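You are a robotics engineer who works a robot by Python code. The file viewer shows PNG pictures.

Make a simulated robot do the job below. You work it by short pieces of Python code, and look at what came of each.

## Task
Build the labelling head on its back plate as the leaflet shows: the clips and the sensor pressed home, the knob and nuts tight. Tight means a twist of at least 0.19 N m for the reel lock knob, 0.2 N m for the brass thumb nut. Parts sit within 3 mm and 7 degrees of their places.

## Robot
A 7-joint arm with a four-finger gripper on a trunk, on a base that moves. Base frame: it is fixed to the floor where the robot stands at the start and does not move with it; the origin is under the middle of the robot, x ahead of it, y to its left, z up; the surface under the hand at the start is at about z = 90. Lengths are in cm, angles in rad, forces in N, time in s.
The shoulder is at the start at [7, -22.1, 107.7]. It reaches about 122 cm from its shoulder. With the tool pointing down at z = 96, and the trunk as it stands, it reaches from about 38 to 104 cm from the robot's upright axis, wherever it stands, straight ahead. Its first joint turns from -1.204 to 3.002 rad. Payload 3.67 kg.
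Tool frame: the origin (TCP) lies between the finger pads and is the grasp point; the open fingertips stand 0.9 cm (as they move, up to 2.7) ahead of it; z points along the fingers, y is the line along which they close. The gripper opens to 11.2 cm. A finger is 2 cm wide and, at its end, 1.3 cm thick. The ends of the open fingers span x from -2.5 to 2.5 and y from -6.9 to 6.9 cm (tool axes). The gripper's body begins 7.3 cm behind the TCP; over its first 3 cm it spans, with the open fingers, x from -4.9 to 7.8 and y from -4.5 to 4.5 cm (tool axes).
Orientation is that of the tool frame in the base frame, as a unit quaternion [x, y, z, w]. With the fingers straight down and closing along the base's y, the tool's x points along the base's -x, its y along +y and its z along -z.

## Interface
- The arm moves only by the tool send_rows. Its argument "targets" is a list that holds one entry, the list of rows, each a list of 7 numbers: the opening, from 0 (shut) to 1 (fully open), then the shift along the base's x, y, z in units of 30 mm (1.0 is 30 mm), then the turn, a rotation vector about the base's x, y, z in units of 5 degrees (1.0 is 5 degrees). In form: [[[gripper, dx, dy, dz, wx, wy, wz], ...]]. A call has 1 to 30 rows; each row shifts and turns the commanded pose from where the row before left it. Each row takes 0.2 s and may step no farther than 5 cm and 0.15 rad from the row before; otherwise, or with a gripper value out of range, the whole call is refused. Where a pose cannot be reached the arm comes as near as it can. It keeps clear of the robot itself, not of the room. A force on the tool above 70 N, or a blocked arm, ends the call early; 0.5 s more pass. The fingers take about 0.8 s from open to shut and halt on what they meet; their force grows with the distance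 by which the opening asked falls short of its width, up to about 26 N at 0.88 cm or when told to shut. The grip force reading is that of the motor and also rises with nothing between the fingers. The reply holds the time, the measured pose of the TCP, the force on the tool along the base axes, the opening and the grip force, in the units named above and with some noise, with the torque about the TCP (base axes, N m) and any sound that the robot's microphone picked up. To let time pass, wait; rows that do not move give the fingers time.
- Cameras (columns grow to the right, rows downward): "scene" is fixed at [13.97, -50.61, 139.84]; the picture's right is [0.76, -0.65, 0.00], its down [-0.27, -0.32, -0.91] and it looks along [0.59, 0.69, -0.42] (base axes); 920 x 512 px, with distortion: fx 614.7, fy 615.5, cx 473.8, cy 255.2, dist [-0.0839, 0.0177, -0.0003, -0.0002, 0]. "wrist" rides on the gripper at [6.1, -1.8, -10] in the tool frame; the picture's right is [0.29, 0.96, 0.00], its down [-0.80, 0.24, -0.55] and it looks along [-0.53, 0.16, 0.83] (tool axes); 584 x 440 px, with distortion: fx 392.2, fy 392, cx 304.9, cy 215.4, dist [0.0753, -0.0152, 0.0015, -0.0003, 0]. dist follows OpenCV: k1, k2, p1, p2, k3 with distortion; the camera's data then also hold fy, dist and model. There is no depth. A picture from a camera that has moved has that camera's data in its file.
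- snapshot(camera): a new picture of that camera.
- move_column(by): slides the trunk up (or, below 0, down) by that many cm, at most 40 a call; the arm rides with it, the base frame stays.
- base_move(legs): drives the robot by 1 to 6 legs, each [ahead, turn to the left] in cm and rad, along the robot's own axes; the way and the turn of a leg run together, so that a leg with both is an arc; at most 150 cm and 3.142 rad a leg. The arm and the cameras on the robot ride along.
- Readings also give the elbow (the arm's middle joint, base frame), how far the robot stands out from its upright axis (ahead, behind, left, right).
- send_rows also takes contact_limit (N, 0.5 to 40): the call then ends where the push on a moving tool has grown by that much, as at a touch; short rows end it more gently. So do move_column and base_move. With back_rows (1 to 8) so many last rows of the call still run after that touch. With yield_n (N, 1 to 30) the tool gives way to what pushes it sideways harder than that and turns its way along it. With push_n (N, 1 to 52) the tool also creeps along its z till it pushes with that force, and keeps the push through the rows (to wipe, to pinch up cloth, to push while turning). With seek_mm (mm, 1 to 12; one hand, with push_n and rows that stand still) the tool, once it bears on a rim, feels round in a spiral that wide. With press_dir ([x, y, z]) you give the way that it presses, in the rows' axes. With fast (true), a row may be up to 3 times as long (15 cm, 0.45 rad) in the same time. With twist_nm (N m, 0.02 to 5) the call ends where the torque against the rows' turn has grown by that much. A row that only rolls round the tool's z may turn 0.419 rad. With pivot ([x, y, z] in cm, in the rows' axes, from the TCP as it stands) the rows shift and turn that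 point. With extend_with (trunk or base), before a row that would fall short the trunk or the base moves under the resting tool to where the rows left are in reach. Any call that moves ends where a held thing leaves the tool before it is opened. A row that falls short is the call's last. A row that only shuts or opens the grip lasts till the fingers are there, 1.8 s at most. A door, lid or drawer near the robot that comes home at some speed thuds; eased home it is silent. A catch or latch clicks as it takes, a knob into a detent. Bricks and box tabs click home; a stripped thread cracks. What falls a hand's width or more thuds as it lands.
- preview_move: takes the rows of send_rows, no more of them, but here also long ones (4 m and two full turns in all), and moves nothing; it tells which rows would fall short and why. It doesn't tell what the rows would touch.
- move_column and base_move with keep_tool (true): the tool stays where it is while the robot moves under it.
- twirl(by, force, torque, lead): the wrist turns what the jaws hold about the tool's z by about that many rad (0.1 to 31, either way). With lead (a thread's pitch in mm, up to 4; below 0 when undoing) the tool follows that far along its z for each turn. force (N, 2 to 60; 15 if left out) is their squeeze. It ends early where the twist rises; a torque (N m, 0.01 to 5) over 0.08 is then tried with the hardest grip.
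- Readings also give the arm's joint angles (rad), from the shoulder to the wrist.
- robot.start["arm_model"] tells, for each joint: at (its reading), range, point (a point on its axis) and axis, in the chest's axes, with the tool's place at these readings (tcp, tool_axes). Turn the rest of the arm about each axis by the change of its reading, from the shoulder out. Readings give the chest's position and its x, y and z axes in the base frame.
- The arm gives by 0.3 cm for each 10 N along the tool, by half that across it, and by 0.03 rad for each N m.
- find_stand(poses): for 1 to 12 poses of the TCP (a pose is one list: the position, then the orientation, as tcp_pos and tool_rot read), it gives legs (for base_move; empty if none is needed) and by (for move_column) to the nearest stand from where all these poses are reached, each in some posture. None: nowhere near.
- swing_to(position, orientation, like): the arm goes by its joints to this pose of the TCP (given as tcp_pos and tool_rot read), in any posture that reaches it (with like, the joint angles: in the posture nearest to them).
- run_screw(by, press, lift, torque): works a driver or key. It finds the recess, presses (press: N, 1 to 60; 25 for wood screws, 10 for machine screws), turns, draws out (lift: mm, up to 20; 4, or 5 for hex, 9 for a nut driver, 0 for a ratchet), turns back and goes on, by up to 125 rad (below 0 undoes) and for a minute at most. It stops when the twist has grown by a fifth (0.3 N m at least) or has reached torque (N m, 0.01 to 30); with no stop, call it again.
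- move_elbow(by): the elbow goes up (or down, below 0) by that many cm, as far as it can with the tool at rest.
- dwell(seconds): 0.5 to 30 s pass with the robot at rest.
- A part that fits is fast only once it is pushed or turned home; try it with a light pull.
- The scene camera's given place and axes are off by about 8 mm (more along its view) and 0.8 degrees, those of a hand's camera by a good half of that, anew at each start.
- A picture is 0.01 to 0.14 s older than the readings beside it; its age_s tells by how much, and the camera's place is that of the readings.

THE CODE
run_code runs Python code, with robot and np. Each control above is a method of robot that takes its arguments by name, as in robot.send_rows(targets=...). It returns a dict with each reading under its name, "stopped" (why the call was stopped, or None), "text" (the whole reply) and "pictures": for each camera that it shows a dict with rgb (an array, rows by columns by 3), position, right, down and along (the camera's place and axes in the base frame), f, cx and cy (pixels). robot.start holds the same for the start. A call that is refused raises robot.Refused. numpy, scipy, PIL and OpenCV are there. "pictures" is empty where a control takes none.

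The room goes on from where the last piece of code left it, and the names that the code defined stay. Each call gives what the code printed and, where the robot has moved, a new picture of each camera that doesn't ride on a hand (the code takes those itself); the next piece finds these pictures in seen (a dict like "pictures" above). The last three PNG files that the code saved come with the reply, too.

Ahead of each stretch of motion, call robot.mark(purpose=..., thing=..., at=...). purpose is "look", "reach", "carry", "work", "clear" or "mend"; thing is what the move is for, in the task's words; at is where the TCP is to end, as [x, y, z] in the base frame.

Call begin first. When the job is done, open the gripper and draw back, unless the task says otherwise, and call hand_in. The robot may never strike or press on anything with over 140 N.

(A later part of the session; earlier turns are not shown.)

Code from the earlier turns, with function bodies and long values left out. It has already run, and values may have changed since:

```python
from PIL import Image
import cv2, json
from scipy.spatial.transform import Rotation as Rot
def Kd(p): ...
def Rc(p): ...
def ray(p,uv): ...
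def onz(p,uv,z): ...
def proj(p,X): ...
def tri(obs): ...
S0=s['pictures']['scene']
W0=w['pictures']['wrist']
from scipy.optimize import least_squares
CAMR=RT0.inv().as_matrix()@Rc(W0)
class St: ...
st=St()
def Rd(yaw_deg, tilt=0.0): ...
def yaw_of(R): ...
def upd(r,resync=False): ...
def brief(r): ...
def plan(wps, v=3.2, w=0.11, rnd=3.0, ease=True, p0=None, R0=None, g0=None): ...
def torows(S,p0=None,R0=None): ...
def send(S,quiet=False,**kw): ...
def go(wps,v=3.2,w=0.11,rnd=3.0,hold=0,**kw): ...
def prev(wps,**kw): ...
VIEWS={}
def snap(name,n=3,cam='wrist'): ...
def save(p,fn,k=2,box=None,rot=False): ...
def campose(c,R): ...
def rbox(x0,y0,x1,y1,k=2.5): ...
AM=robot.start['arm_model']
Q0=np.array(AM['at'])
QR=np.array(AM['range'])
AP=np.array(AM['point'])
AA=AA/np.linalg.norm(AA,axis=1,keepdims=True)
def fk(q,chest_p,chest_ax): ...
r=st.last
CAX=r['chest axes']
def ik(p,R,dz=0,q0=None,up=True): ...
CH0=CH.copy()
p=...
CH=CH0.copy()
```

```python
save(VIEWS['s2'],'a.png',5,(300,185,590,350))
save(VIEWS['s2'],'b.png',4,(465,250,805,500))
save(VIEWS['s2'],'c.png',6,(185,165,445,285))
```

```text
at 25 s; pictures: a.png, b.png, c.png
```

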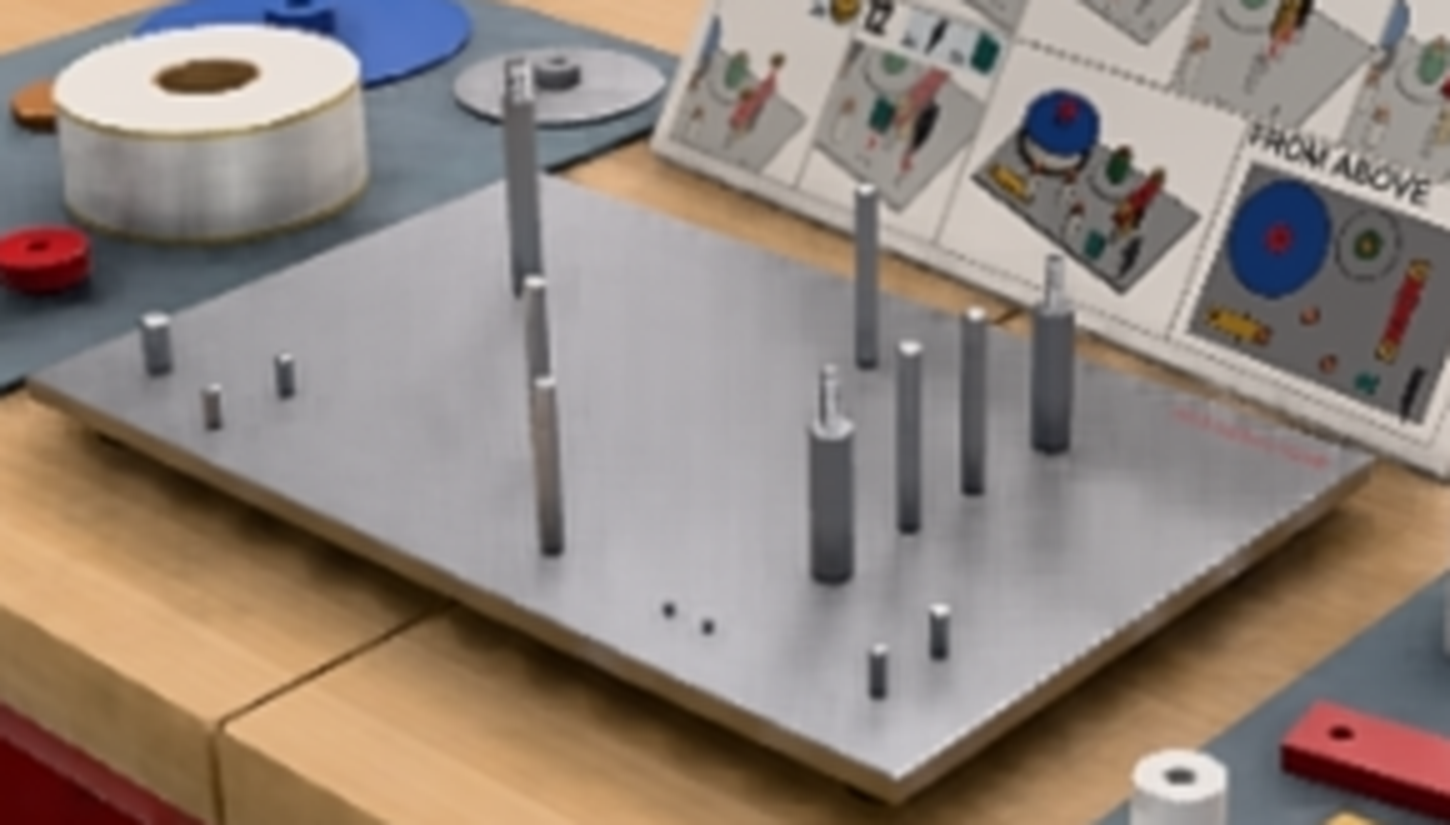

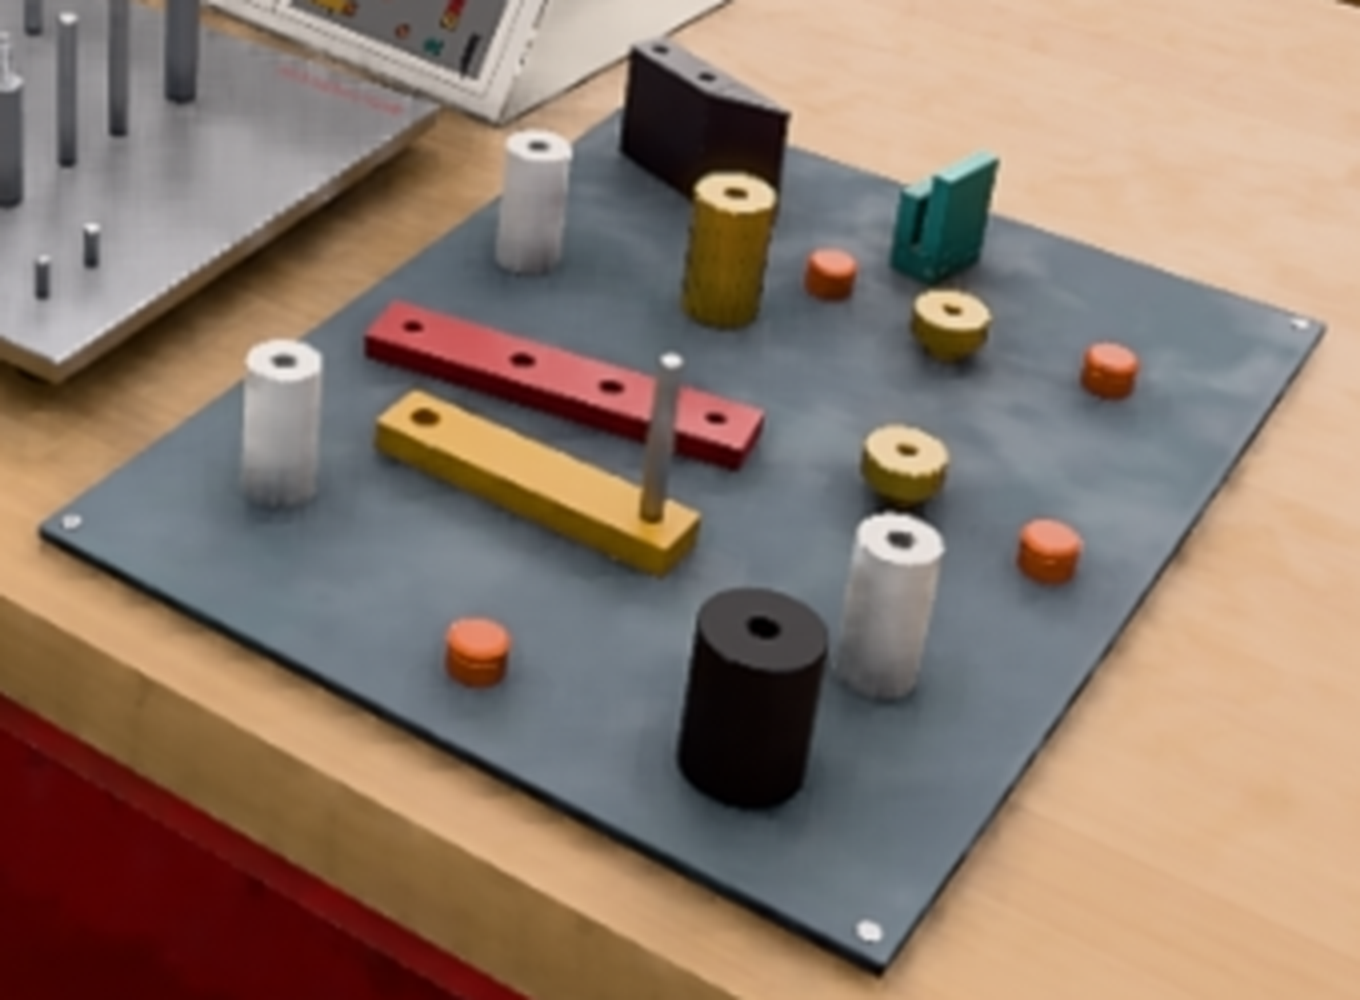

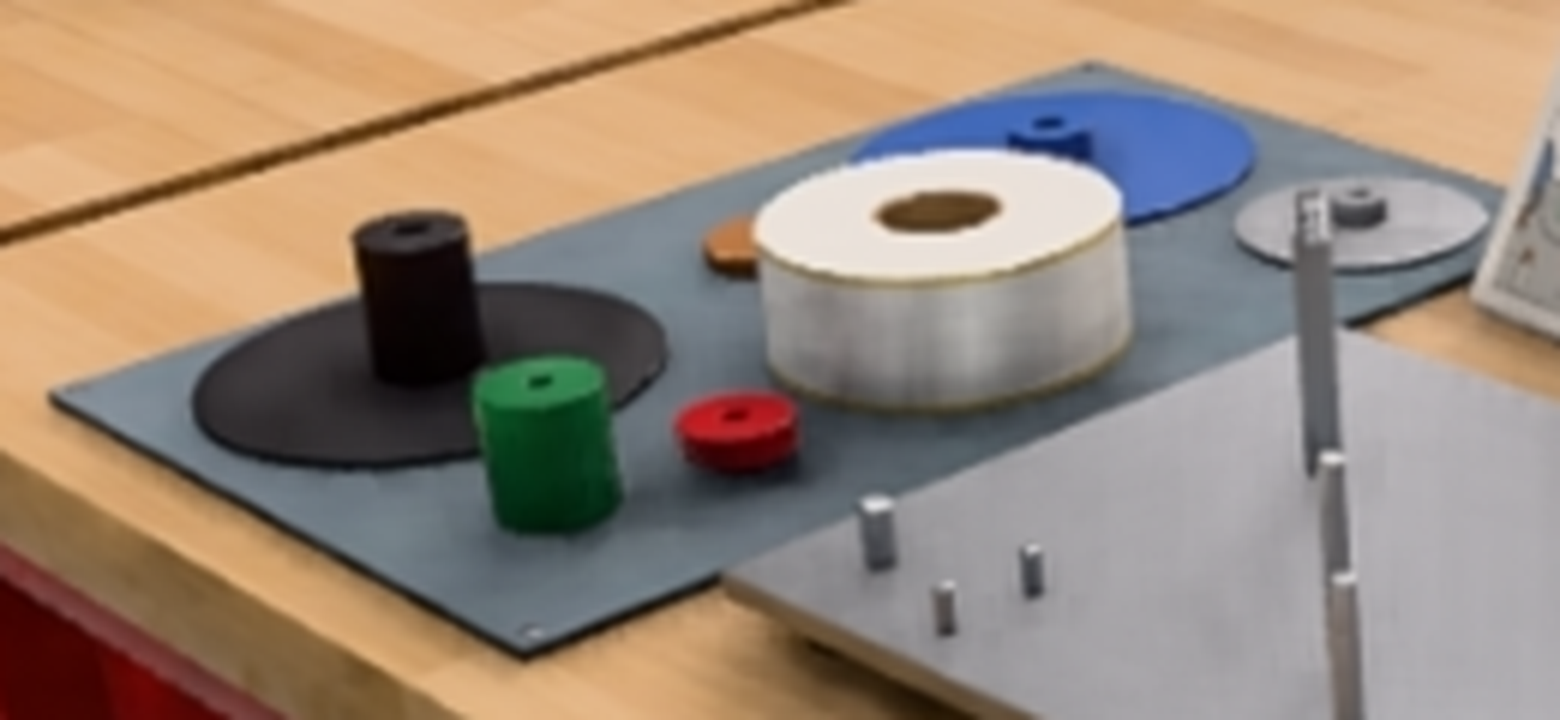

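```python
from scipy import ndimage as ndi
from PIL import ImageDraw
OBS={}  # (view,name)->uv
def U(xy,k,o=(0,0)): return np.array([(xy[0])/k-0.5+o[0],(xy[1])/k-0.5+o[1]])
def Ur(xy,k): return np.array([584-xy[0]/k-0.5,440-xy[1]/k-0.5])
def blob(p,uv,sign,rad,frac=0.5):
    g=p['rgb'].astype(np.float32).mean(2); k=6; R=int(np.ceil(rad))+2
    n=2*R*k+1; xs=uv[0]+(np.arange(n)-R*k)/k; ys=uv[1]+(np.arange(n)-R*k)/k
    X,Y=np.meshgrid(xs,ys); a=sign*ndi.map_coordinates(g,[Y,X],order=3,mode='nearest')
    d=np.hypot(X-uv[0],Y-uv[1]); pk=a[d<max(1.2,rad*0.35)].max()
    ring=(d>rad-0.7)&(d<rad+0.5); bg=np.percentile(a[ring],92)
    th=bg+frac*(pk-bg); L,_=ndi.label((a>th)&(d<rad)); i=np.argmax(np.where(d<max(1.2,rad*0.35),a,-1e9)); m=L==L.flat[i]
    if L.flat[i]==0: return uv
    m=ndi.binary_fill_holes(m)
    return np.array([X[m].mean(),Y[m].mean()])
def add(v,d,f):
    for n,x in d.items():
        uv=f(x[:2])
        if len(x)>2: uv=blob(VIEWS[v],uv,x[2],x[3])
        OBS[v,n]=uv
def montage(keys,fn,R=9,k=8,cols=10,extra=None):
    S=2*R*k; M=Image.new('RGB',(cols*(S+2),int(np.ceil(len(keys)/cols))*(S+2)))
    for i,(v,n) in enumerate(keys):
        uv=OBS[v,n]; im=Image.fromarray(VIEWS[v]['rgb']).transform((S,S),Image.EXTENT,(uv[0]+.5-R,uv[1]+.5-R,uv[0]+.5+R,uv[1]+.5+R),Image.BICUBIC)
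        d=ImageDraw.Draw(im); c=S/2; d.line([c-4,c,c+4,c],fill=(255,0,255)); d.line([c,c-4,c,c+4],fill=(255,0,255)); d.text((2,2),v+' '+n,fill=(0,255,0))
        if extra is not None and (v,n) in extra:
            e=(extra[v,n]-uv)*k+c; d.ellipse([e[0]-2,e[1]-2,e[0]+2,e[1]+2],outline=(0,255,255))
        M.paste(im,((i%cols)*(S+2),(i//cols)*(S+2)))
    M.save(fn)
add('V1',dict(pf=(131,75,1,5),sr=(362,81),sl=(414,90),i1=(566,173,1,6),i2=(743,361,1,6),stf=(1061,146,1,4.5),stb=(1032,248,1,4.5),pv=(1202,217,1,7),n1=(315,417,1,6),n2=(328,505,1,5),b2=(337,614),rw=(590,647,1,5),rl=(989,654,1,5),cFL=(1319,109)),lambda x:U(x,2.5))
add('V2',dict(pf=(779,582,1,4),pb=(704,580,1,4),sr=(786,687),sl=(784,715),b1=(651,797),n1=(545,787,1,5),n2=(451,787,1,5),b2=(323,798),i1=(772,911,1,5),i2=(652,992,1,4.5),cFR=(862,488),mFL=(1008,353,1,6),yh=(695,157,-1,10),r1=(547,266,-1,7),r2=(511,126,-1,9),wA=(865,284,-1,9)),lambda x:U(x,2.5))
add('w0',dict(pf=(866,192,1,4),pb=(849,249,1,4),sr=(990,188),sl=(1022,191),b1=(992,341),n1=(957,404),cFR=(810,115),cBR=(714,519),yh=(564,210,-1,8),yp=(365,230,1,6),r1=(620,303,-1,6),r2=(544,305,-1,7),r3=(485,307,-1,7),r4=(417,309,-1,6),wA=(626,132,-1,8),wB=(603,464,-1,7),br=(473,473,-1,7),nA=(299,324,-1,6),nB=(352,464,-1,6),mBR=(221,559,1,4),mBL=(618,590,1,4),k2=(550,580,-1,4),k1=(589,595,-1,4),bk=(182,7)),lambda x:U(x,2))
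add('s2',dict(pf=(878,648),pb=(939,608),b1=(828,368),n1=(909,346),n2=(975,313),b2=(1054,259),rw=(865,188),rl=(516,62),i1=(545,380),i2=(535,282),pv=(154,317),stf=(211,387),stb=(284,356),cFR=(897,777),cFL=(27,379),cBR=(1376,459),cBL=(543,172)),lambda x:U(x,5,(300,185)))
add('s2',dict(yh=(424,417,-1,5.5),yp=(671,360,1,4),r1=(413,327,-1,4),r2=(522,359,-1,5),r3=(611,387,-1,5),r4=(716,418,-1,4.5),wA=(284,361,-1,5),wB=(539,146,-1,4),wC=(901,540,-1,5),br=(735,193,-1,4.5),nA=(907,450,-1,4.5),nB=(952,310,-1,4),mBR=(1300,324,1,3.5),mFL=(71,521,1,4),mFR=(869,931,1,5),k1=(660,50,-1,3),k2=(707,77,-1,3),bk=(763,628,-1,6)),lambda x:U(x,4,(465,250)))
add('s2',dict(gy=(1358,194)),lambda x:U(x,6,(185,165)))
add('L1',dict(mBL=(979,947,1,6),k1=(1124,992,-1,6),k2=(1212,1022,-1,6)),lambda x:Ur(x,2.5))
add('L2',dict(gy=(80,1035,-1,9)),lambda x:Ur(x,2.5))
ks=list(OBS.keys()); montage(ks[:54],'a.png'); montage(ks[54:],'b.png',R=7,k=10)
```

```text
at 25 s; pictures: a.png, b.png
```

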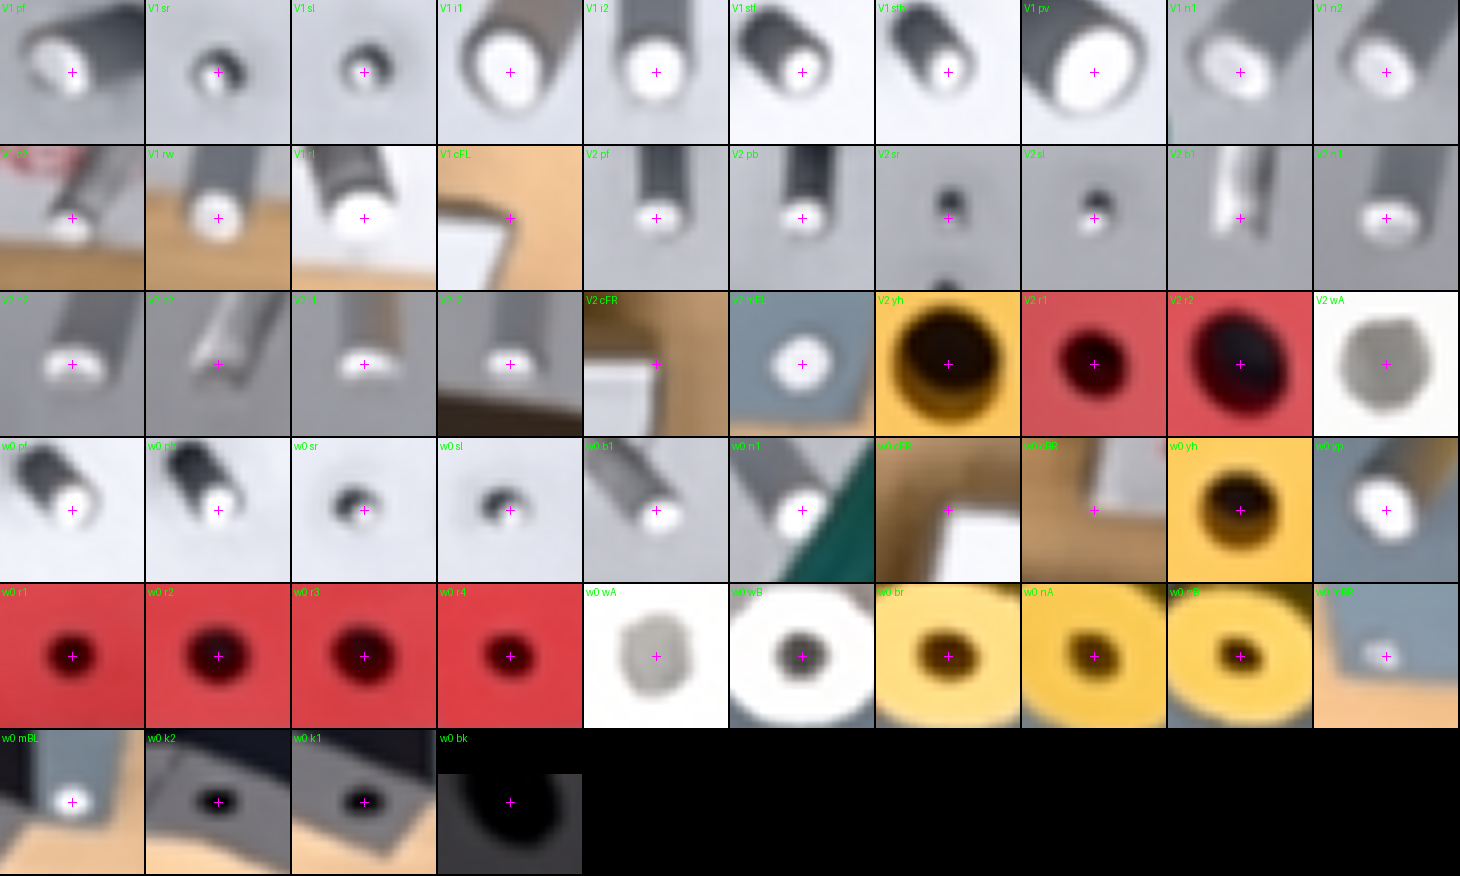

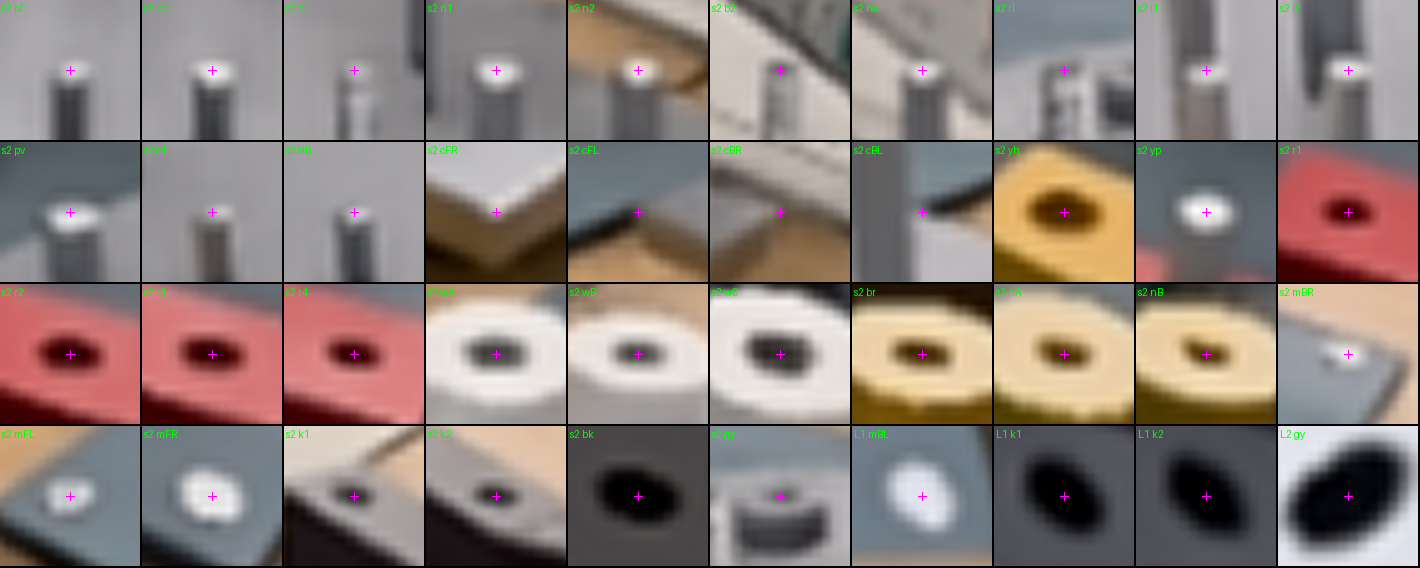

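```python
CAMP0=np.array([6.1,-1.8,-10.])
def nominal_tool(p):
    # tool pose implied by the picture's (nominal) camera data
    Rt=Rc(p)@CAMR.T
    return p['position']-Rt@CAMP0, Rt
# refine nominal mount from all wrist views
ms=[(Rot.from_quat(p['rot']).inv()*Rot.from_matrix(Rc(p)), Rot.from_quat(p['rot']).inv().apply(p['position']-p['tcp'])) for p in VIEWS.values() if p['cam']=='wrist']
print(np.array([m[1] for m in ms])); Rm=Rot.concatenate([m[0] for m in ms]).mean(); print(np.degrees([(m[0]*Rm.inv()).as_rotvec() for m in ms]))
CAMR=Rm.as_matrix(); CAMP0=np.mean([m[1] for m in ms],0); print(CAMR,CAMP0)
FING=[((2.5,-1),(300,188)),((0.5,-1),(297,360)),((-0.5,-1),(292,430)),((-2.5,-1),(288,560)),((2.5,1),(1243,456)),((0.5,1),(1160,578)),((-0.5,1),(1122,634)),((-2.5,1),(1062,730))]
cal=dict(wt=np.zeros(3),wr=np.zeros(3),st=np.zeros(3),sr=np.zeros(3),dv={})
def cview(p,c=None,name=None):
    c=cal if c is None else c; q=dict(p)
    if p['cam']=='scene':
        M=Rot.from_rotvec(c['sr']).as_matrix()@Rc(p); pos=p['position']+c['st']
    else:
        tp,Rt=nominal_tool(p)
        if name in c['dv']:
            d=c['dv'][name]; tp=tp+d[:3]; Rt=Rot.from_rotvec(d[3:]).as_matrix()@Rt
        M=Rt@Rot.from_rotvec(c['wr']).as_matrix()@CAMR; pos=tp+Rt@(CAMP0+c['wt']); q['tp']=tp; q['Rt']=Rt
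    q['position']=pos; q['right'],q['down'],q['along']=M.T; return q
def CV(n): return cview(VIEWS[n],name=n)
def toolcam(c=None):
    c=cal if c is None else c; q=dict(VIEWS['V1']); M=Rot.from_rotvec(c['wr']).as_matrix()@CAMR
    q['position']=CAMP0+c['wt']; q['right'],q['down'],q['along']=M.T; return q
SIG={}
PINS='pf pb sr sl b1 b2 n1 n2 i1 i2 rw rl pv stf stb yp'.split()
def sig(v,n):
    if (v,n) in SIG: return SIG[v,n]
    if n[0]=='c' and len(n)==3: return 0.7
    if n in PINS: return 0.45 if VIEWS[v]['cam']=='scene' else 0.6
    return 0.3
SIG.update({('w0','n1'):2,('w0','bk'):1.5,('V1','b2'):1.2,('V2','b1'):1.2,('V2','b2'):1.2,('w0','b1'):1,('V2','i2'):1,('V2','i1'):1,('s2','cBL'):2,('s2','rl'):1,('w0','mBR'):0.8})
PT={}; PRI=[]  # extra constraints: functions of (points) -> residuals
def BA(show=True,usefing=True):
    names=sorted({n for v,n in OBS if sum(1 for a,b in OBS if b==n)>=2}); vs=sorted({v for v,n in OBS if n in names}); wv=[v for v in vs if VIEWS[v]['cam']=='wrist']
    X0=np.array([PT[n] if n in PT else tri([(CV(v),uv) for (v,m),uv in OBS.items() if m==n])[0] for n in names])
    ob={v:[n for (a,n) in OBS if a==v and n in names] for v in vs}
    idx={v:[names.index(n) for n in ob[v]] for v in vs}; uvs={v:np.array([OBS[v,n] for n in ob[v]]) for v in vs}; sg={v:np.array([sig(v,n) for n in ob[v]])[:,None] for v in vs}
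    def unpack(x):
        c=dict(wt=x[0:3],wr=x[3:6],st=x[6:9],sr=x[9:12],dv={v:x[16+6*i:22+6*i] for i,v in enumerate(wv)})
        return c,x[12:16],x[16+6*len(wv):].reshape(-1,3)
    def f(x):
        c,fg,X=unpack(x); res=[]
        for v in vs: res.append(((proj(cview(VIEWS[v],c,v),X[idx[v]]).reshape(-1,2)-uvs[v])/sg[v]).ravel())
        res+= [c['wt']/0.4,c['wr']/0.008,c['st']/1.0,c['sr']/0.015]
        for v in wv: res+=[c['dv'][v][:3]/0.04,c['dv'][v][3:]/0.0012]
        res.append(fg/np.array([0.1,0.1,0.1,0.15]))
        if usefing:
            FP=np.array([[np.sign(a)*(abs(a)+(fg[0] if abs(a)>1 else fg[1])),s*(5.6+fg[2]),0.9+fg[3]] for (a,s),_ in FING])
            res.append(((proj(toolcam(c),FP)-np.array([U(u,2.5) for _,u in FING]))/1.2).ravel())
        D=dict(zip(names,X))
        for g in PRI: res.append(np.atleast_1d(g(D)))
        return np.concatenate(res)
    x0=np.r_[cal['wt'],cal['wr'],cal['st'],cal['sr'],np.zeros(4),np.concatenate([cal['dv'].get(v,np.zeros(6)) for v in wv]),X0.ravel()]
    s=least_squares(f,x0,loss='soft_l1',f_scale=1.5,x_scale='jac'); c,fg,X=unpack(s.x); cal.update(c); PT.update(dict(zip(names,X)))
    sd=np.sqrt(np.diag(np.linalg.pinv(s.jac.T@s.jac)))
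    print('cost',round(s.cost,1),'n',len(s.fun)-len(s.x),'wt',c['wt'],sd[:3],'wr',np.degrees(c['wr']),np.degrees(sd[3:6]),'\nst',c['st'],'sr',np.degrees(c['sr']),'fg',fg)
    if show:
        for v in wv: print(v,c['dv'][v][:3],np.degrees(c['dv'][v][3:]))
        SD=sd[16+6*len(wv):].reshape(-1,3)
        for i,n in enumerate(names): print(n,PT[n],SD[i],{v:tuple(float(t) for t in np.round(proj(CV(v),PT[n])-OBS[v,n],1)) for v in vs if (v,n) in OBS})
BA(usefing=False,show=False); BA()
```

```text
[[ 6.15 -1.83 -9.97]
 [ 6.02 -1.62 -9.85]
 [ 6.27 -1.97 -9.87]
 [ 6.18 -1.84 -9.91]
 [ 6.3  -1.7  -9.79]
 [ 6.13 -1.89 -9.8 ]]
[[-0.06 -0.01  0.15]
 [ 0.11 -0.05 -0.12]
 [-0.12 -0.03 -0.03]
 [-0.01  0.06  0.04]
 [ 0.12  0.03 -0.  ]
 [-0.04 -0.   -0.04]]
[[ 0.29 -0.8  -0.53]
 [ 0.96  0.24  0.16]
 [ 0.   -0.55  0.83]] [ 6.18 -1.81 -9.86]
cost 10.3 n 74 wt [ 0.61 -0.02 -0.19] [0.1  0.13 0.28] wr [-0.38 -0.08 -0.21] [0.19 0.16 0.13] 
st [ 0.42 -0.93 -0.43] sr [-0.43  0.46  0.72] fg [0. 0. 0. 0.]
cost 15.7 n 90 wt [ 0.47 -0.16 -0.27] [0.07 0.05 0.14] wr [-0.63  0.01 -0.14] [0.12 0.15 0.1 ] 
st [ 0.63 -0.78 -0.28] sr [-0.38  0.62  0.66] fg [0.03 0.   0.16 0.03]
L1 [-0.    0.01 -0.01] [0.02 0.01 0.  ]
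L2 [ 0.01 -0.    0.  ] [-0.01 -0.01 -0.01]
V1 [ 0.03 -0.    0.  ] [-0.01 -0.03  0.01]
V2 [ 0.   -0.03  0.02] [ 0.01 -0.01  0.01]
w0 [-0.05  0.02 -0.02] [-0.01  0.05  0.03]
b1 [66.11 13.28 99.42] [0.09 0.14 0.2 ] {'V2': (0.1, 1.9), 's2': (0.3, 0.3), 'w0': (0.1, -0.1)}
b2 [77.14 15.31 99.22] [0.1  0.1  0.19] {'V1': (0.4, -0.2), 'V2': (0.5, 0.0), 's2': (0.2, -0.1)}
bk [ 63.65 -23.07  95.61] [0.1  0.09 0.2 ] {'s2': (0.0, -0.0), 'w0': (0.4, -0.3)}
br [83.23 -7.83 95.56] [0.09 0.06 0.21] {'s2': (0.0, -0.0), 'w0': (0.0, -0.0)}
cBR [85.14  8.05 92.09] [0.25 0.19 0.33] {'s2': (-0.3, 0.1), 'w0': (-0.2, 0.2)}
cFL [53.12 42.51 92.22] [0.11 0.18 0.27] {'V1': (-0.0, 0.0), 's2': (-0.1, -0.0)}
cFR [60.44  3.32 92.4 ] [0.07 0.09 0.2 ] {'V2': (-0.1, 0.0), 's2': (0.2, -0.0), 'w0': (0.1, -0.2)}
gy [86.04 57.69 91.97] [0.17 0.19 0.34] {'L2': (-0.0, 0.0), 's2': (-0.1, 0.0)}
i1 [60.35 20.06 98.3 ] [0.07 0.06 0.18] {'V1': (-0.2, 0.2), 'V2': (-0.2, 0.4), 's2': (-0.3, 0.2)}
i2 [64.26 26.39 98.3 ] [0.08 0.08 0.19] {'V1': (-0.0, -0.0), 'V2': (-0.2, -0.1), 's2': (-0.1, -0.0)}
k1 [90.54  1.19 95.66] [0.08 0.06 0.21] {'L1': (0.1, -0.0), 's2': (0.0, -0.1), 'w0': (-0.1, -0.1)}
k2 [89.93 -1.54 95.67] [0.08 0.06 0.21] {'L1': (0.0, -0.0), 's2': (0.1, -0.1), 'w0': (0.0, -0.1)}
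mBL [94.3   4.29 90.75] [0.11 0.08 0.25] {'L1': (-0.0, 0.0), 'w0': (0.0, -0.0)}
mBR [ 99.11 -22.72  90.55] [0.22 0.11 0.27] {'s2': (-0.1, 0.1), 'w0': (-0.4, 0.6)}
mFL [56.41 -2.11 90.71] [0.07 0.07 0.18] {'V2': (-0.0, -0.2), 's2': (-0.2, -0.2)}
n1 [69.9  14.04 98.7 ] [0.06 0.06 0.17] {'V1': (-0.0, 0.1), 'V2': (0.1, 0.3), 's2': (0.1, 0.3), 'w0': (-0.1, 0.3)}
n2 [73.11 14.6  98.69] [0.06 0.06 0.18] {'V1': (0.0, 0.0), 'V2': (0.0, 0.2), 's2': (0.2, 0.2)}
nA [ 78.28 -18.73  92.4 ] [0.08 0.07 0.2 ] {'s2': (-0.1, 0.1), 'w0': (-0.1, 0.1)}
nB [ 87.05 -14.96  92.4 ] [0.1  0.07 0.22] {'s2': (-0.0, 0.0), 'w0': (-0.0, 0.0)}
pb [65.52  7.47 94.  ] [0.07 0.09 0.19] {'V2': (-0.2, 0.4), 's2': (0.2, 0.1), 'w0': (-0.1, -0.3)}
pf [62.79  7.04 93.89] [0.06 0.06 0.17] {'V1': (-0.1, -0.1), 'V2': (-0.2, 0.0), 's2': (-0.1, 0.1), 'w0': (0.1, 0.1)}
pv [56.94 39.67 94.5 ] [0.1  0.14 0.24] {'V1': (0.0, -0.0), 's2': (0.1, 0.0)}
r1 [72.4  -2.23 91.62] [0.05 0.06 0.19] {'V2': (-0.1, -0.1), 's2': (-0.1, -0.1), 'w0': (0.1, -0.1)}
r2 [73.75 -6.22 91.61] [0.05 0.06 0.2 ] {'V2': (0.1, -0.1), 's2': (-0.0, -0.0), 'w0': (0.2, 0.1)}
r3 [74.79 -9.34 91.62] [0.07 0.06 0.2 ] {'s2': (-0.0, 0.0), 'w0': (-0.0, 0.0)}
r4 [ 75.98 -12.88  91.64] [0.07 0.06 0.2 ] {'s2': (0.0, -0.0), 'w0': (0.0, -0.0)}
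rl [ 70.91  37.1  101.38] [0.22 0.18 0.33] {'V1': (0.0, -0.1), 's2': (0.3, -0.2)}
rw [76.37 24.08 99.11] [0.11 0.08 0.2 ] {'V1': (0.0, -0.0), 's2': (0.0, -0.0)}
sl [60.8  14.55 92.83] [0.07 0.07 0.18] {'V1': (0.1, -0.0), 'V2': (0.2, 0.2), 'w0': (-0.3, 0.1)}
sr [61.06 13.   92.81] [0.07 0.07 0.18] {'V1': (0.1, 0.3), 'V2': (0.3, 0.1), 'w0': (-0.2, -0.2)}
stb [59.44 35.13 93.88] [0.1  0.12 0.23] {'V1': (-0.1, 0.1), 's2': (-0.1, 0.0)}
stf [56.29 34.53 93.91] [0.09 0.11 0.22] {'V1': (-0.1, 0.0), 's2': (-0.1, 0.0)}
wA [62.94 -5.04 95.58] [0.05 0.05 0.17] {'V2': (-0.1, 0.0), 's2': (0.1, -0.1), 'w0': (0.1, -0.2)}
wB [80.46 -0.86 95.59] [0.09 0.07 0.21] {'s2': (0.1, -0.0), 'w0': (0.1, -0.1)}
yh [68.29 -6.58 91.81] [0.05 0.05 0.19] {'V2': (0.1, -0.0), 's2': (-0.0, 0.1), 'w0': (0.0, 0.2)}
yp [ 69.7  -14.97  97.71] [0.08 0.07 0.19] {'s2': (-0.0, 0.0), 'w0': (-0.0, 0.0)}
at 25 s; pictures: none, as the robot has not moved
```

```python
ps=[robot.snapshot(camera='wrist')['pictures']['wrist'] for i in range(6)]
print(np.array([q['position'] for q in ps]).std(0), np.array([q['along'] for q in ps]).std(0)*1000)
u=(PT['yp']-PT['yh'])[:2]; u/=np.linalg.norm(u); yawA=np.degrees(np.arctan2(-u[1],-u[0])); gA=PT['yh'][:2]+1.6*u; print(u,yawA,gA)
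hov=np.r_[gA,105.]
q,e,el=ik(hov,Rd(yawA),6); print(q,e,el)
robot.mark(purpose='mend',thing='arm posture (elbow up) above the yellow dancer arm',at=[float(x) for x in hov])
r=robot.move_column(by=6); upd(r,True); brief(r)
r=robot.swing_to(position=[float(x) for x in hov],orientation=[float(x) for x in Rd(yawA).as_quat()],like=[float(x) for x in q]); upd(r,True); print(r['text'])
p=snap('V3',8); save(p,'a.png',2)
```

```text
[0. 0. 0.] [0. 0. 0.]
[ 0.17 -0.99] 99.58041120892311 [68.55 -8.16]
[ 2.78  0.42 -0.82  2.12 -0.   -0.47 -2.17] 0.0005009711395983474 [ 45.65   2.31 168.18]
t 26.6 p [66.8, -7.05, 118.85] yaw 85.1 z [-0.  0. -1.] F [0.7, 0.8, -0.2] T [0.01, 0.03, -0.01] w 11.2 gf 0.1 stop None
clock: 32.8
tcp_pos: [68.77, -8.25, 104.9]
tool_rot: [0.765, -0.645, -0.004, -0.001]
ft_force: [-1.0, -0.8, 0.2]
torque: [0.02, 0.03, 0.0]
width: 11.2
grasp_force: 0.1
joint angles: [2.763, 0.408, -0.822, 2.115, 0.047, -0.482, -2.211]
elbow: [45.93, 3.08, 168.08]
trunk travel left (down, up): [-70.6, 13.4]
robot x, y, heading: [1.76, 31.5, 0.461]
stands out: [49.9, 28.0, 30.0, 74.6]
chest position: [2.07, 31.32, 125.76]
chest axes: [[0.8934, 0.4493, -0.0003], [-0.4493, 0.8934, 0.0025], [0.0014, -0.0021, 1.0]]
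at 33 s; pictures: scene, a.png
```

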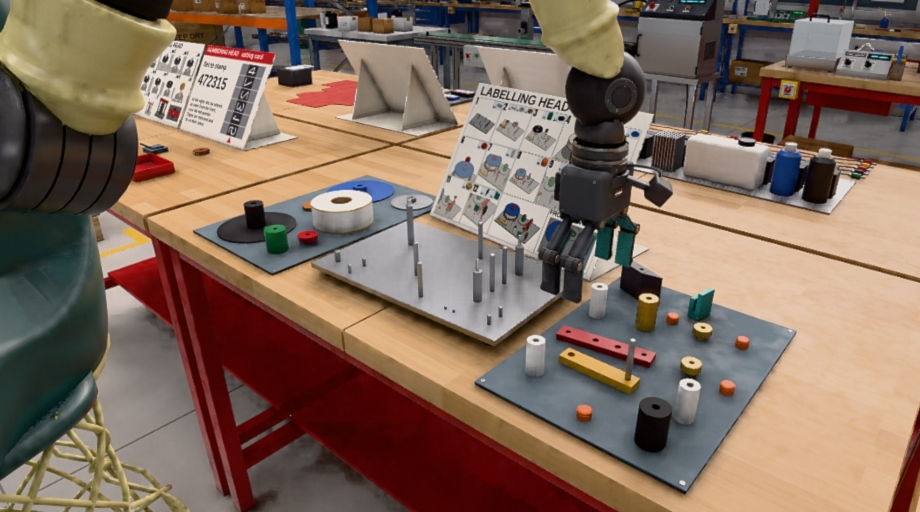

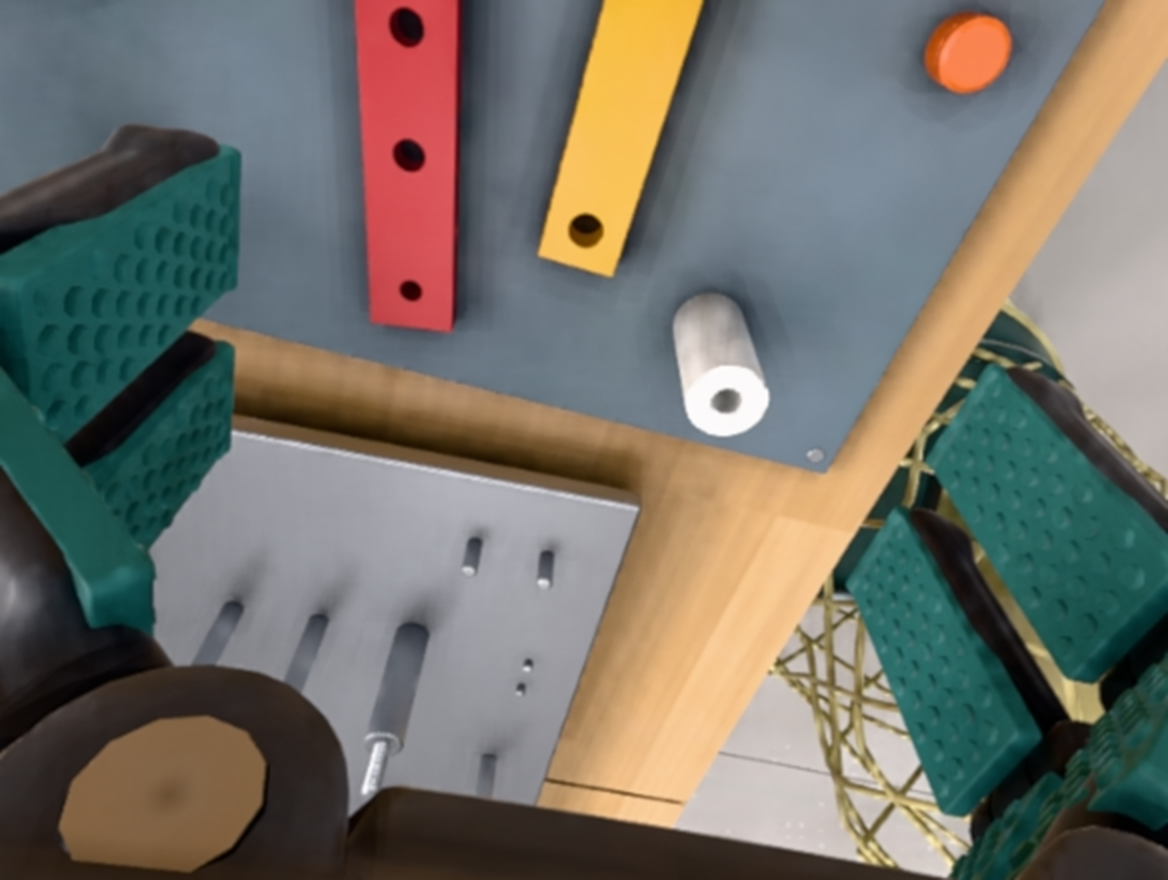

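```python
p=snap('s3',12,'scene')
d=np.abs(p['rgb'].astype(int)-VIEWS['s2']['rgb'].astype(int)).max(2)
save(np.clip(d*4,0,255).astype(np.uint8),'a.png',2,(170,60,820,512))
save(p,'b.png',5,(300,185,590,350))
```

```text
at 33 s; pictures: a.png, b.png
```

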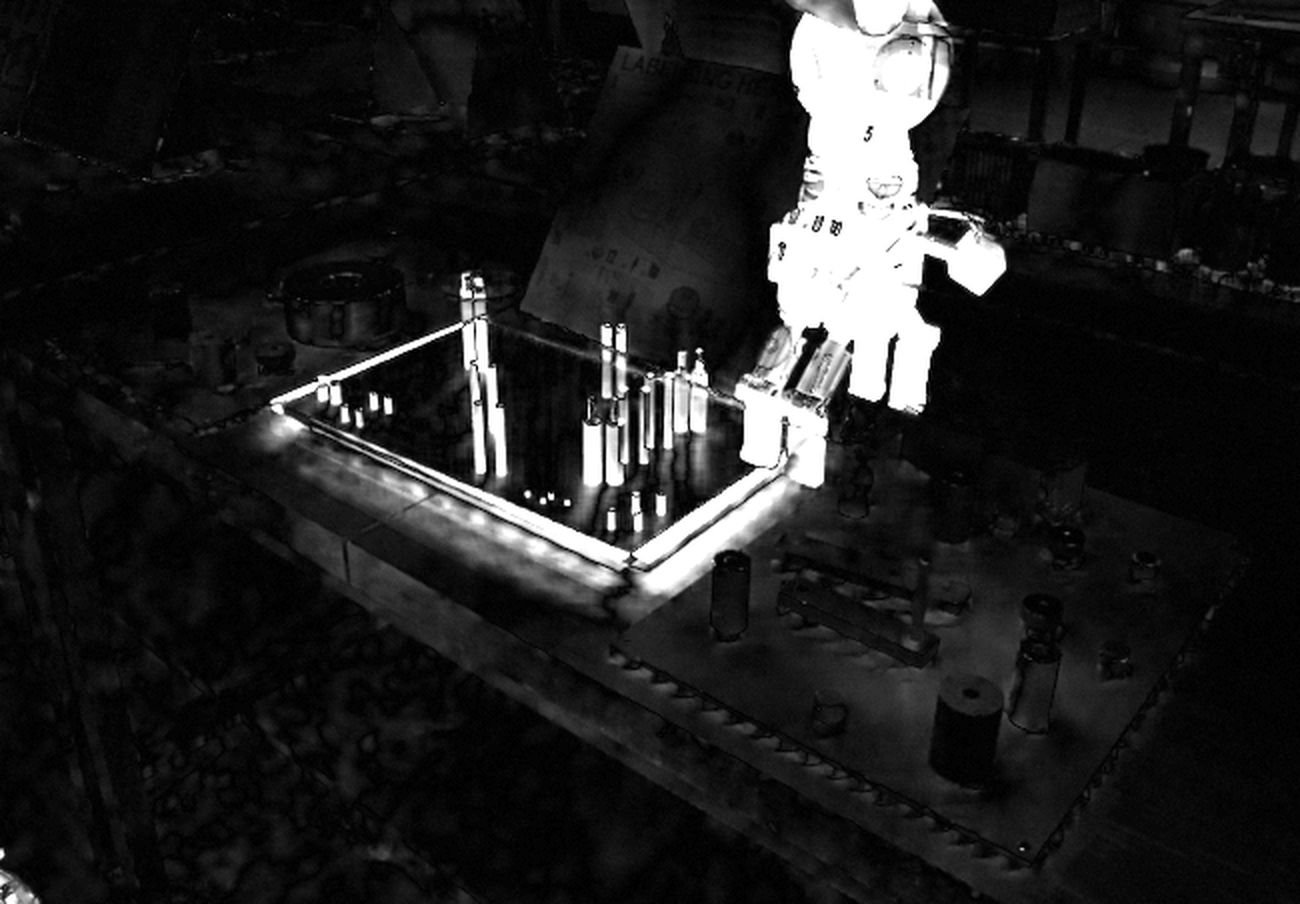

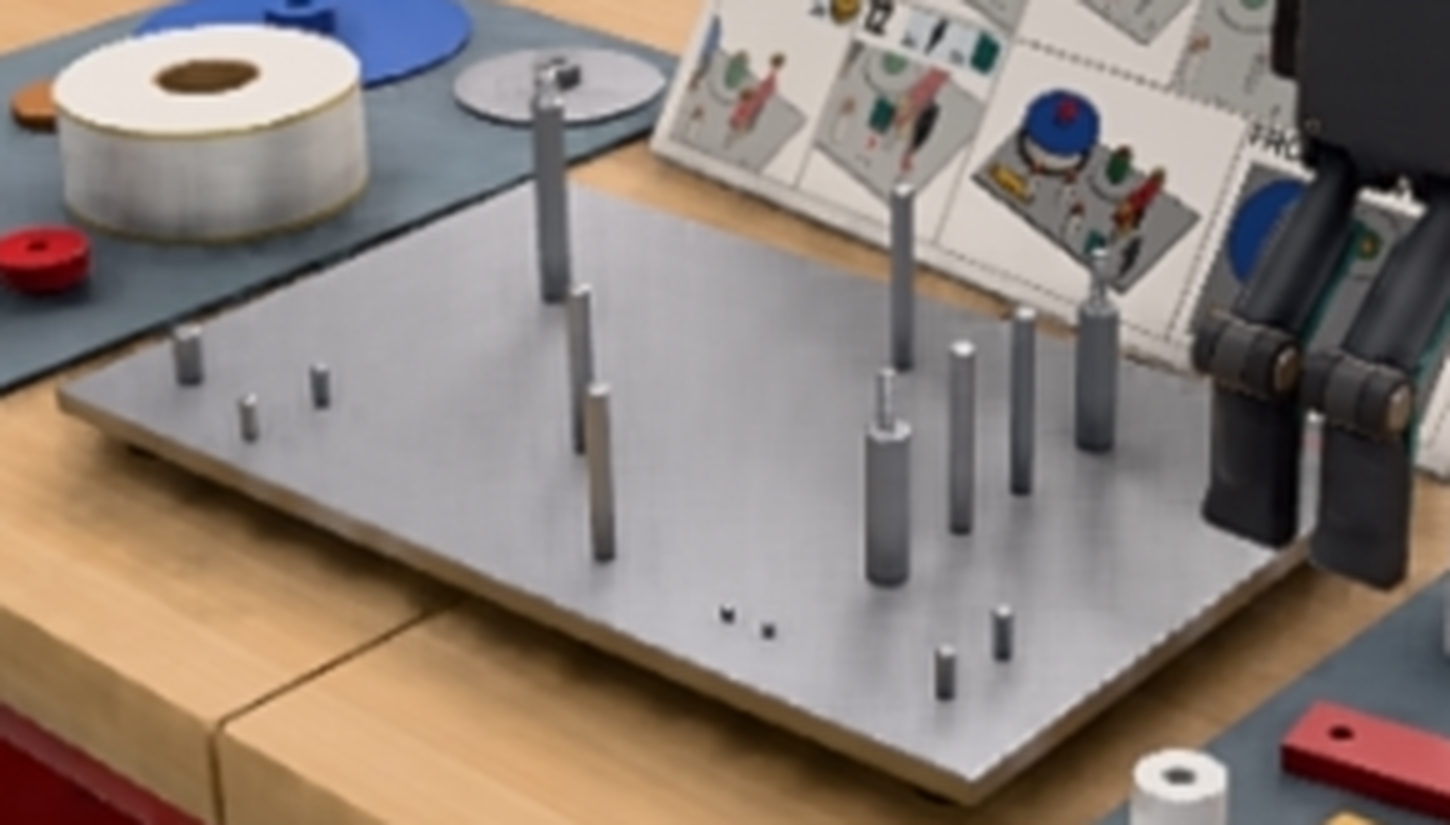

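```python
PLATE='pf pb sr sl b1 b2 n1 n2 i1 i2 rw rl pv stf stb cFL cFR cBL cBR'.split()
EP={'s3':1,'V3':1}; TE={0:np.zeros(3),1:np.array([0.8,-1.5,0.02])}; PC=np.array([69.,25.,0]); cur=[1]
def pl(X,T): return Rot.from_euler('z',T[2]).apply(np.array(X)-PC)+PC+[T[0],T[1],0]
def P(n,e=None): return pl(PT[n],TE[cur[0] if e is None else e]) if n in PLATE else PT[n]
def BA(show=True,usefing=True,only=None):
    names=sorted({n for v,n in OBS if sum(1 for a,b in OBS if b==n)>=2}); vs=sorted({v for v,n in OBS if n in names}); wv=[v for v in vs if VIEWS[v]['cam']=='wrist']
    es=sorted({EP.get(v,0) for v,n in OBS if n in PLATE}-{0})
    X0=np.array([PT[n] if n in PT else tri([(CV(v),uv) for (v,m),uv in OBS.items() if m==n])[0] for n in names])
    ob={v:[n for (a,n) in OBS if a==v and n in names] for v in vs}; isp=np.array([n in PLATE for n in names])
    idx={v:[names.index(n) for n in ob[v]] for v in vs}; uvs={v:np.array([OBS[v,n] for n in ob[v]]) for v in vs}; sg={v:np.array([sig(v,n) for n in ob[v]])[:,None] for v in vs}
    o1=16+6*len(wv); o2=o1+3*len(es)
    base={v:(nominal_tool(VIEWS[v]) if v in wv else (VIEWS[v]['position'],Rc(VIEWS[v]))) for v in vs}
    def fproj(p,pos,M,X):
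        c=(X-pos)@M; x=c[:,0]/c[:,2]; y=c[:,1]/c[:,2]; k1,k2,p1,p2,k3=p['dist']; r2=x*x+y*y; f=1+k1*r2+k2*r2*r2
        return np.c_[p['f']*(x*f+2*p1*x*y+p2*(r2+2*x*x))+p['cx'],p['fy']*(y*f+p1*(r2+2*y*y)+2*p2*x*y)+p['cy']]
    rv=lambda a: cv2.Rodrigues(np.array(a,float))[0]
    def unpack(x):
        c=dict(wt=x[0:3],wr=x[3:6],st=x[6:9],sr=x[9:12],dv={v:x[16+6*i:22+6*i] for i,v in enumerate(wv)})
        T={0:np.zeros(3)}; T.update({e:x[o1+3*i:o1+3*i+3] for i,e in enumerate(es)})
        return c,x[12:16],x[o2:].reshape(-1,3),T
    FU=np.array([U(u,2.5) for _,u in FING])
    def f(x):
        c,fg,X,T=unpack(x); res=[]; XE={e:np.where(isp[:,None],(X-PC)@rv([0,0,T[e][2]]).T+PC+[T[e][0],T[e][1],0],X) for e in T}
        MW=rv(c['wr'])@CAMR; MS=rv(c['sr'])
        for v in vs:
            a,B=base[v]
            if v in wv: d=c['dv'][v]; Rt=rv(d[3:])@B; pos=a+d[:3]+Rt@(CAMP0+c['wt']); M=Rt@MW
            else: pos=a+c['st']; M=MS@B
            res.append(((fproj(VIEWS[v],pos,M,XE.get(EP.get(v,0),X)[idx[v]])-uvs[v])/sg[v]).ravel())
        res+= [c['wt']/0.4,c['wr']/0.008,c['st']/1.0,c['sr']/0.015]
        for v in wv: res+=[c['dv'][v][:3]/0.04,c['dv'][v][3:]/0.0012]
        res.append(fg/np.array([0.1,0.1,0.1,0.15]))
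        if usefing:
            FP=np.array([[np.sign(a)*(abs(a)+(fg[0] if abs(a)>1 else fg[1])),s*(5.6+fg[2]),0.9+fg[3]] for (a,s),_ in FING])
            res.append(((fproj(VIEWS['V1'],CAMP0+c['wt'],MW,FP)-FU)/1.2).ravel())
        D=dict(zip(names,X))
        for g in PRI: res.append(np.atleast_1d(g(D,c)))
        return np.concatenate(res)
    x0=np.r_[cal['wt'],cal['wr'],cal['st'],cal['sr'],np.zeros(4),np.concatenate([cal['dv'].get(v,np.zeros(6)) for v in wv]),np.concatenate([TE[e] for e in es]),X0.ravel()]
    s=least_squares(f,x0,loss='soft_l1',f_scale=1.5,x_scale='jac',max_nfev=12); c,fg,X,T=unpack(s.x); cal.update(c); PT.update(dict(zip(names,X))); TE.update(T)
    sd=np.sqrt(np.diag(np.linalg.pinv(s.jac.T@s.jac)))
    print('cost',round(s.cost,1),'n',len(s.fun)-len(s.x),'wt',c['wt'],sd[:3],'wr',np.degrees(c['wr']),np.degrees(sd[3:6]),'\nst',c['st'],'sr',np.degrees(c['sr']),'fg',fg,'T',{e:(T[e][:2],round(float(np.degrees(T[e][2])),2)) for e in es})
    if show:
        for v in wv:
            if only is None or v in only: print(v,c['dv'][v][:3],np.degrees(c['dv'][v][3:]))
        SD=sd[o2:].reshape(-1,3)
        for i,n in enumerate(names):
            if only is None or any((v,n) in OBS for v in only): print(n,P(n),SD[i],{v:tuple(float(t) for t in np.round(proj(CV(v),P(n,EP.get(v,0)))-OBS[v,n],1)) for v in vs if (v,n) in OBS})
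PRI[:]=[lambda D,c:np.array([D['cFL'][2]-D['cFR'][2],D['cBR'][2]-D['cFR'][2],D['i1'][2]-D['i2'][2],D['n1'][2]-D['n2'][2],D['b1'][2]-D['b2'][2],D['stf'][2]-D['stb'][2],D['pf'][2]-D['pb'][2],D['sl'][2]-D['sr'][2],D['wA'][2]-D['wB'][2],D['r1'][2]-D['r4'][2],D['k1'][2]-D['k2'][2],D['mFL'][2]-D['mBL'][2],D['mFL'][2]-D['mBR'][2],D['nA'][2]-D['nB'][2]])/0.02]
add('s3',dict(pf=(946,649),pb=(1003,610),b1=(885,372),n1=(962,347),n2=(1024,312),b2=(1101,254),rw=(904,187),i1=(598,387),i2=(580,288),pv=(186,329),stf=(247,397),stb=(319,368),cFR=(974,780),cFL=(58,391)),lambda x:U(x,5,(300,185)))
add('V3',dict(pf=(544,584,1,4),pb=(469,571,1,4),sr=(527,668),sl=(520,692),cFR=(639,507),mFL=(815,455,1,6),yh=(586,230,-1,12),r1=(410,290,-1,8),r2=(409,155,-1,11),r3=(407,27,-1,12),wA=(726,400,-1,10)),lambda x:U(x,2))
BA(only=['s3','V3'])
ks=[k for k in OBS if k[0] in('s3','V3')]; montage(ks,'a.png',R=9,k=8,extra={(v,n):proj(CV(v),P(n)) for v,n in ks})
```

```text
cost 40.6 n 151 wt [ 0.47 -0.15 -0.3 ] [0.06 0.04 0.13] wr [-0.63  0.01 -0.15] [0.1  0.12 0.09] 
st [ 0.63 -0.77 -0.29] sr [-0.38  0.62  0.66] fg [0.03 0.   0.15 0.  ] T {1: (array([ 0.87, -1.2 ]), 1.65)}
V3 [-0.1   0.02  0.11] [0.03 0.08 0.03]
b1 [67.33 12.07 99.36] [0.08 0.1  0.16] {'V2': (-0.1, 1.9), 's2': (0.0, 0.4), 's3': (0.3, 0.2), 'w0': (0.5, -0.1)}
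b2 [78.25 14.32 99.36] [0.08 0.09 0.16] {'V1': (-0.4, 0.1), 'V2': (0.5, 1.1), 's2': (0.1, -0.8), 's3': (-0.0, 0.2)}
cFL [53.49 40.81 92.29] [0.1  0.13 0.17] {'V1': (-0.1, -0.0), 's2': (-0.1, -0.3), 's3': (-0.2, -0.1)}
cFR [61.96  1.96 92.29] [0.06 0.07 0.17] {'V2': (-0.7, -0.0), 'V3': (0.2, -0.4), 's2': (-0.0, 0.3), 's3': (-0.4, 0.3), 'w0': (0.3, 0.1)}
i1 [61.37 18.61 98.3 ] [0.06 0.06 0.16] {'V1': (-0.1, 0.2), 'V2': (-0.1, 0.4), 's2': (-0.3, 0.2), 's3': (0.0, 0.1)}
i2 [65.11 25.05 98.3 ] [0.07 0.07 0.16] {'V1': (-0.1, 0.0), 'V2': (-0.2, -0.1), 's2': (-0.0, -0.1), 's3': (-0.2, -0.0)}
mFL [56.48 -2.09 90.66] [0.07 0.07 0.16] {'V2': (-0.9, -0.4), 'V3': (1.1, 0.6), 's2': (0.0, -0.1)}
n1 [71.09 12.88 98.71] [0.06 0.06 0.15] {'V1': (0.1, 0.1), 'V2': (0.1, 0.4), 's2': (0.1, 0.2), 's3': (0.3, 0.4), 'w0': (-0.0, 0.3)}
n2 [74.27 13.54 98.71] [0.06 0.06 0.15] {'V1': (0.1, -0.0), 'V2': (0.1, 0.5), 's2': (0.1, 0.0), 's3': (0.3, 0.4)}
pb [66.9   6.22 93.94] [0.05 0.06 0.16] {'V2': (-0.3, 0.4), 'V3': (-0.2, 0.1), 's2': (0.0, 0.3), 's3': (0.1, 0.3), 'w0': (0.1, -0.4)}
pf [64.19  5.65 93.93] [0.05 0.06 0.15] {'V1': (-0.4, -0.2), 'V2': (-0.1, 0.2), 'V3': (-0.4, 0.4), 's2': (-0.0, -0.1), 's3': (-0.0, 0.2), 'w0': (0.1, 0.2)}
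pv [57.38 38.14 94.47] [0.09 0.13 0.19] {'V1': (0.0, -0.1), 's2': (-0.0, 0.1), 's3': (0.1, -0.1)}
r1 [72.39 -2.24 91.63] [0.04 0.05 0.16] {'V2': (0.2, -0.2), 'V3': (-0.2, -0.0), 's2': (-0.1, -0.1), 'w0': (0.0, -0.2)}
r2 [73.74 -6.22 91.62] [0.04 0.05 0.17] {'V2': (0.3, -0.1), 'V3': (-0.2, -0.1), 's2': (-0.1, -0.1), 'w0': (0.2, 0.0)}
r3 [74.77 -9.32 91.64] [0.05 0.05 0.17] {'V3': (0.1, -0.1), 's2': (-0.2, -0.2), 'w0': (0.2, 0.0)}
rw [77.26 23.09 99.15] [0.1  0.08 0.17] {'V1': (-0.0, 0.1), 's2': (-0.0, -0.3), 's3': (-0.1, 0.3)}
sl [61.99 13.12 92.82] [0.06 0.06 0.16] {'V1': (0.3, 0.0), 'V2': (0.2, 0.1), 'V3': (0.1, 0.0), 'w0': (-0.5, 0.1)}
sr [62.3  11.57 92.81] [0.06 0.06 0.16] {'V1': (0.1, 0.4), 'V2': (0.2, 0.1), 'V3': (0.4, 0.3), 'w0': (-0.4, -0.1)}
stb [60.01 33.64 93.89] [0.08 0.1  0.18] {'V1': (-0.2, -0.1), 's2': (-0.2, -0.0), 's3': (0.1, -0.5)}
stf [56.89 32.98 93.89] [0.08 0.1  0.18] {'V1': (0.1, 0.0), 's2': (-0.2, 0.0), 's3': (0.3, 0.2)}
wA [62.95 -5.04 95.58] [0.04 0.05 0.15] {'V2': (-0.1, -0.1), 'V3': (0.0, 0.0), 's2': (0.1, -0.1), 'w0': (0.0, -0.1)}
yh [68.29 -6.58 91.81] [0.04 0.04 0.16] {'V2': (0.1, -0.0), 'V3': (-0.0, -0.0), 's2': (-0.0, 0.0), 'w0': (-0.0, 0.2)}
at 33 s; pictures: a.png
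```

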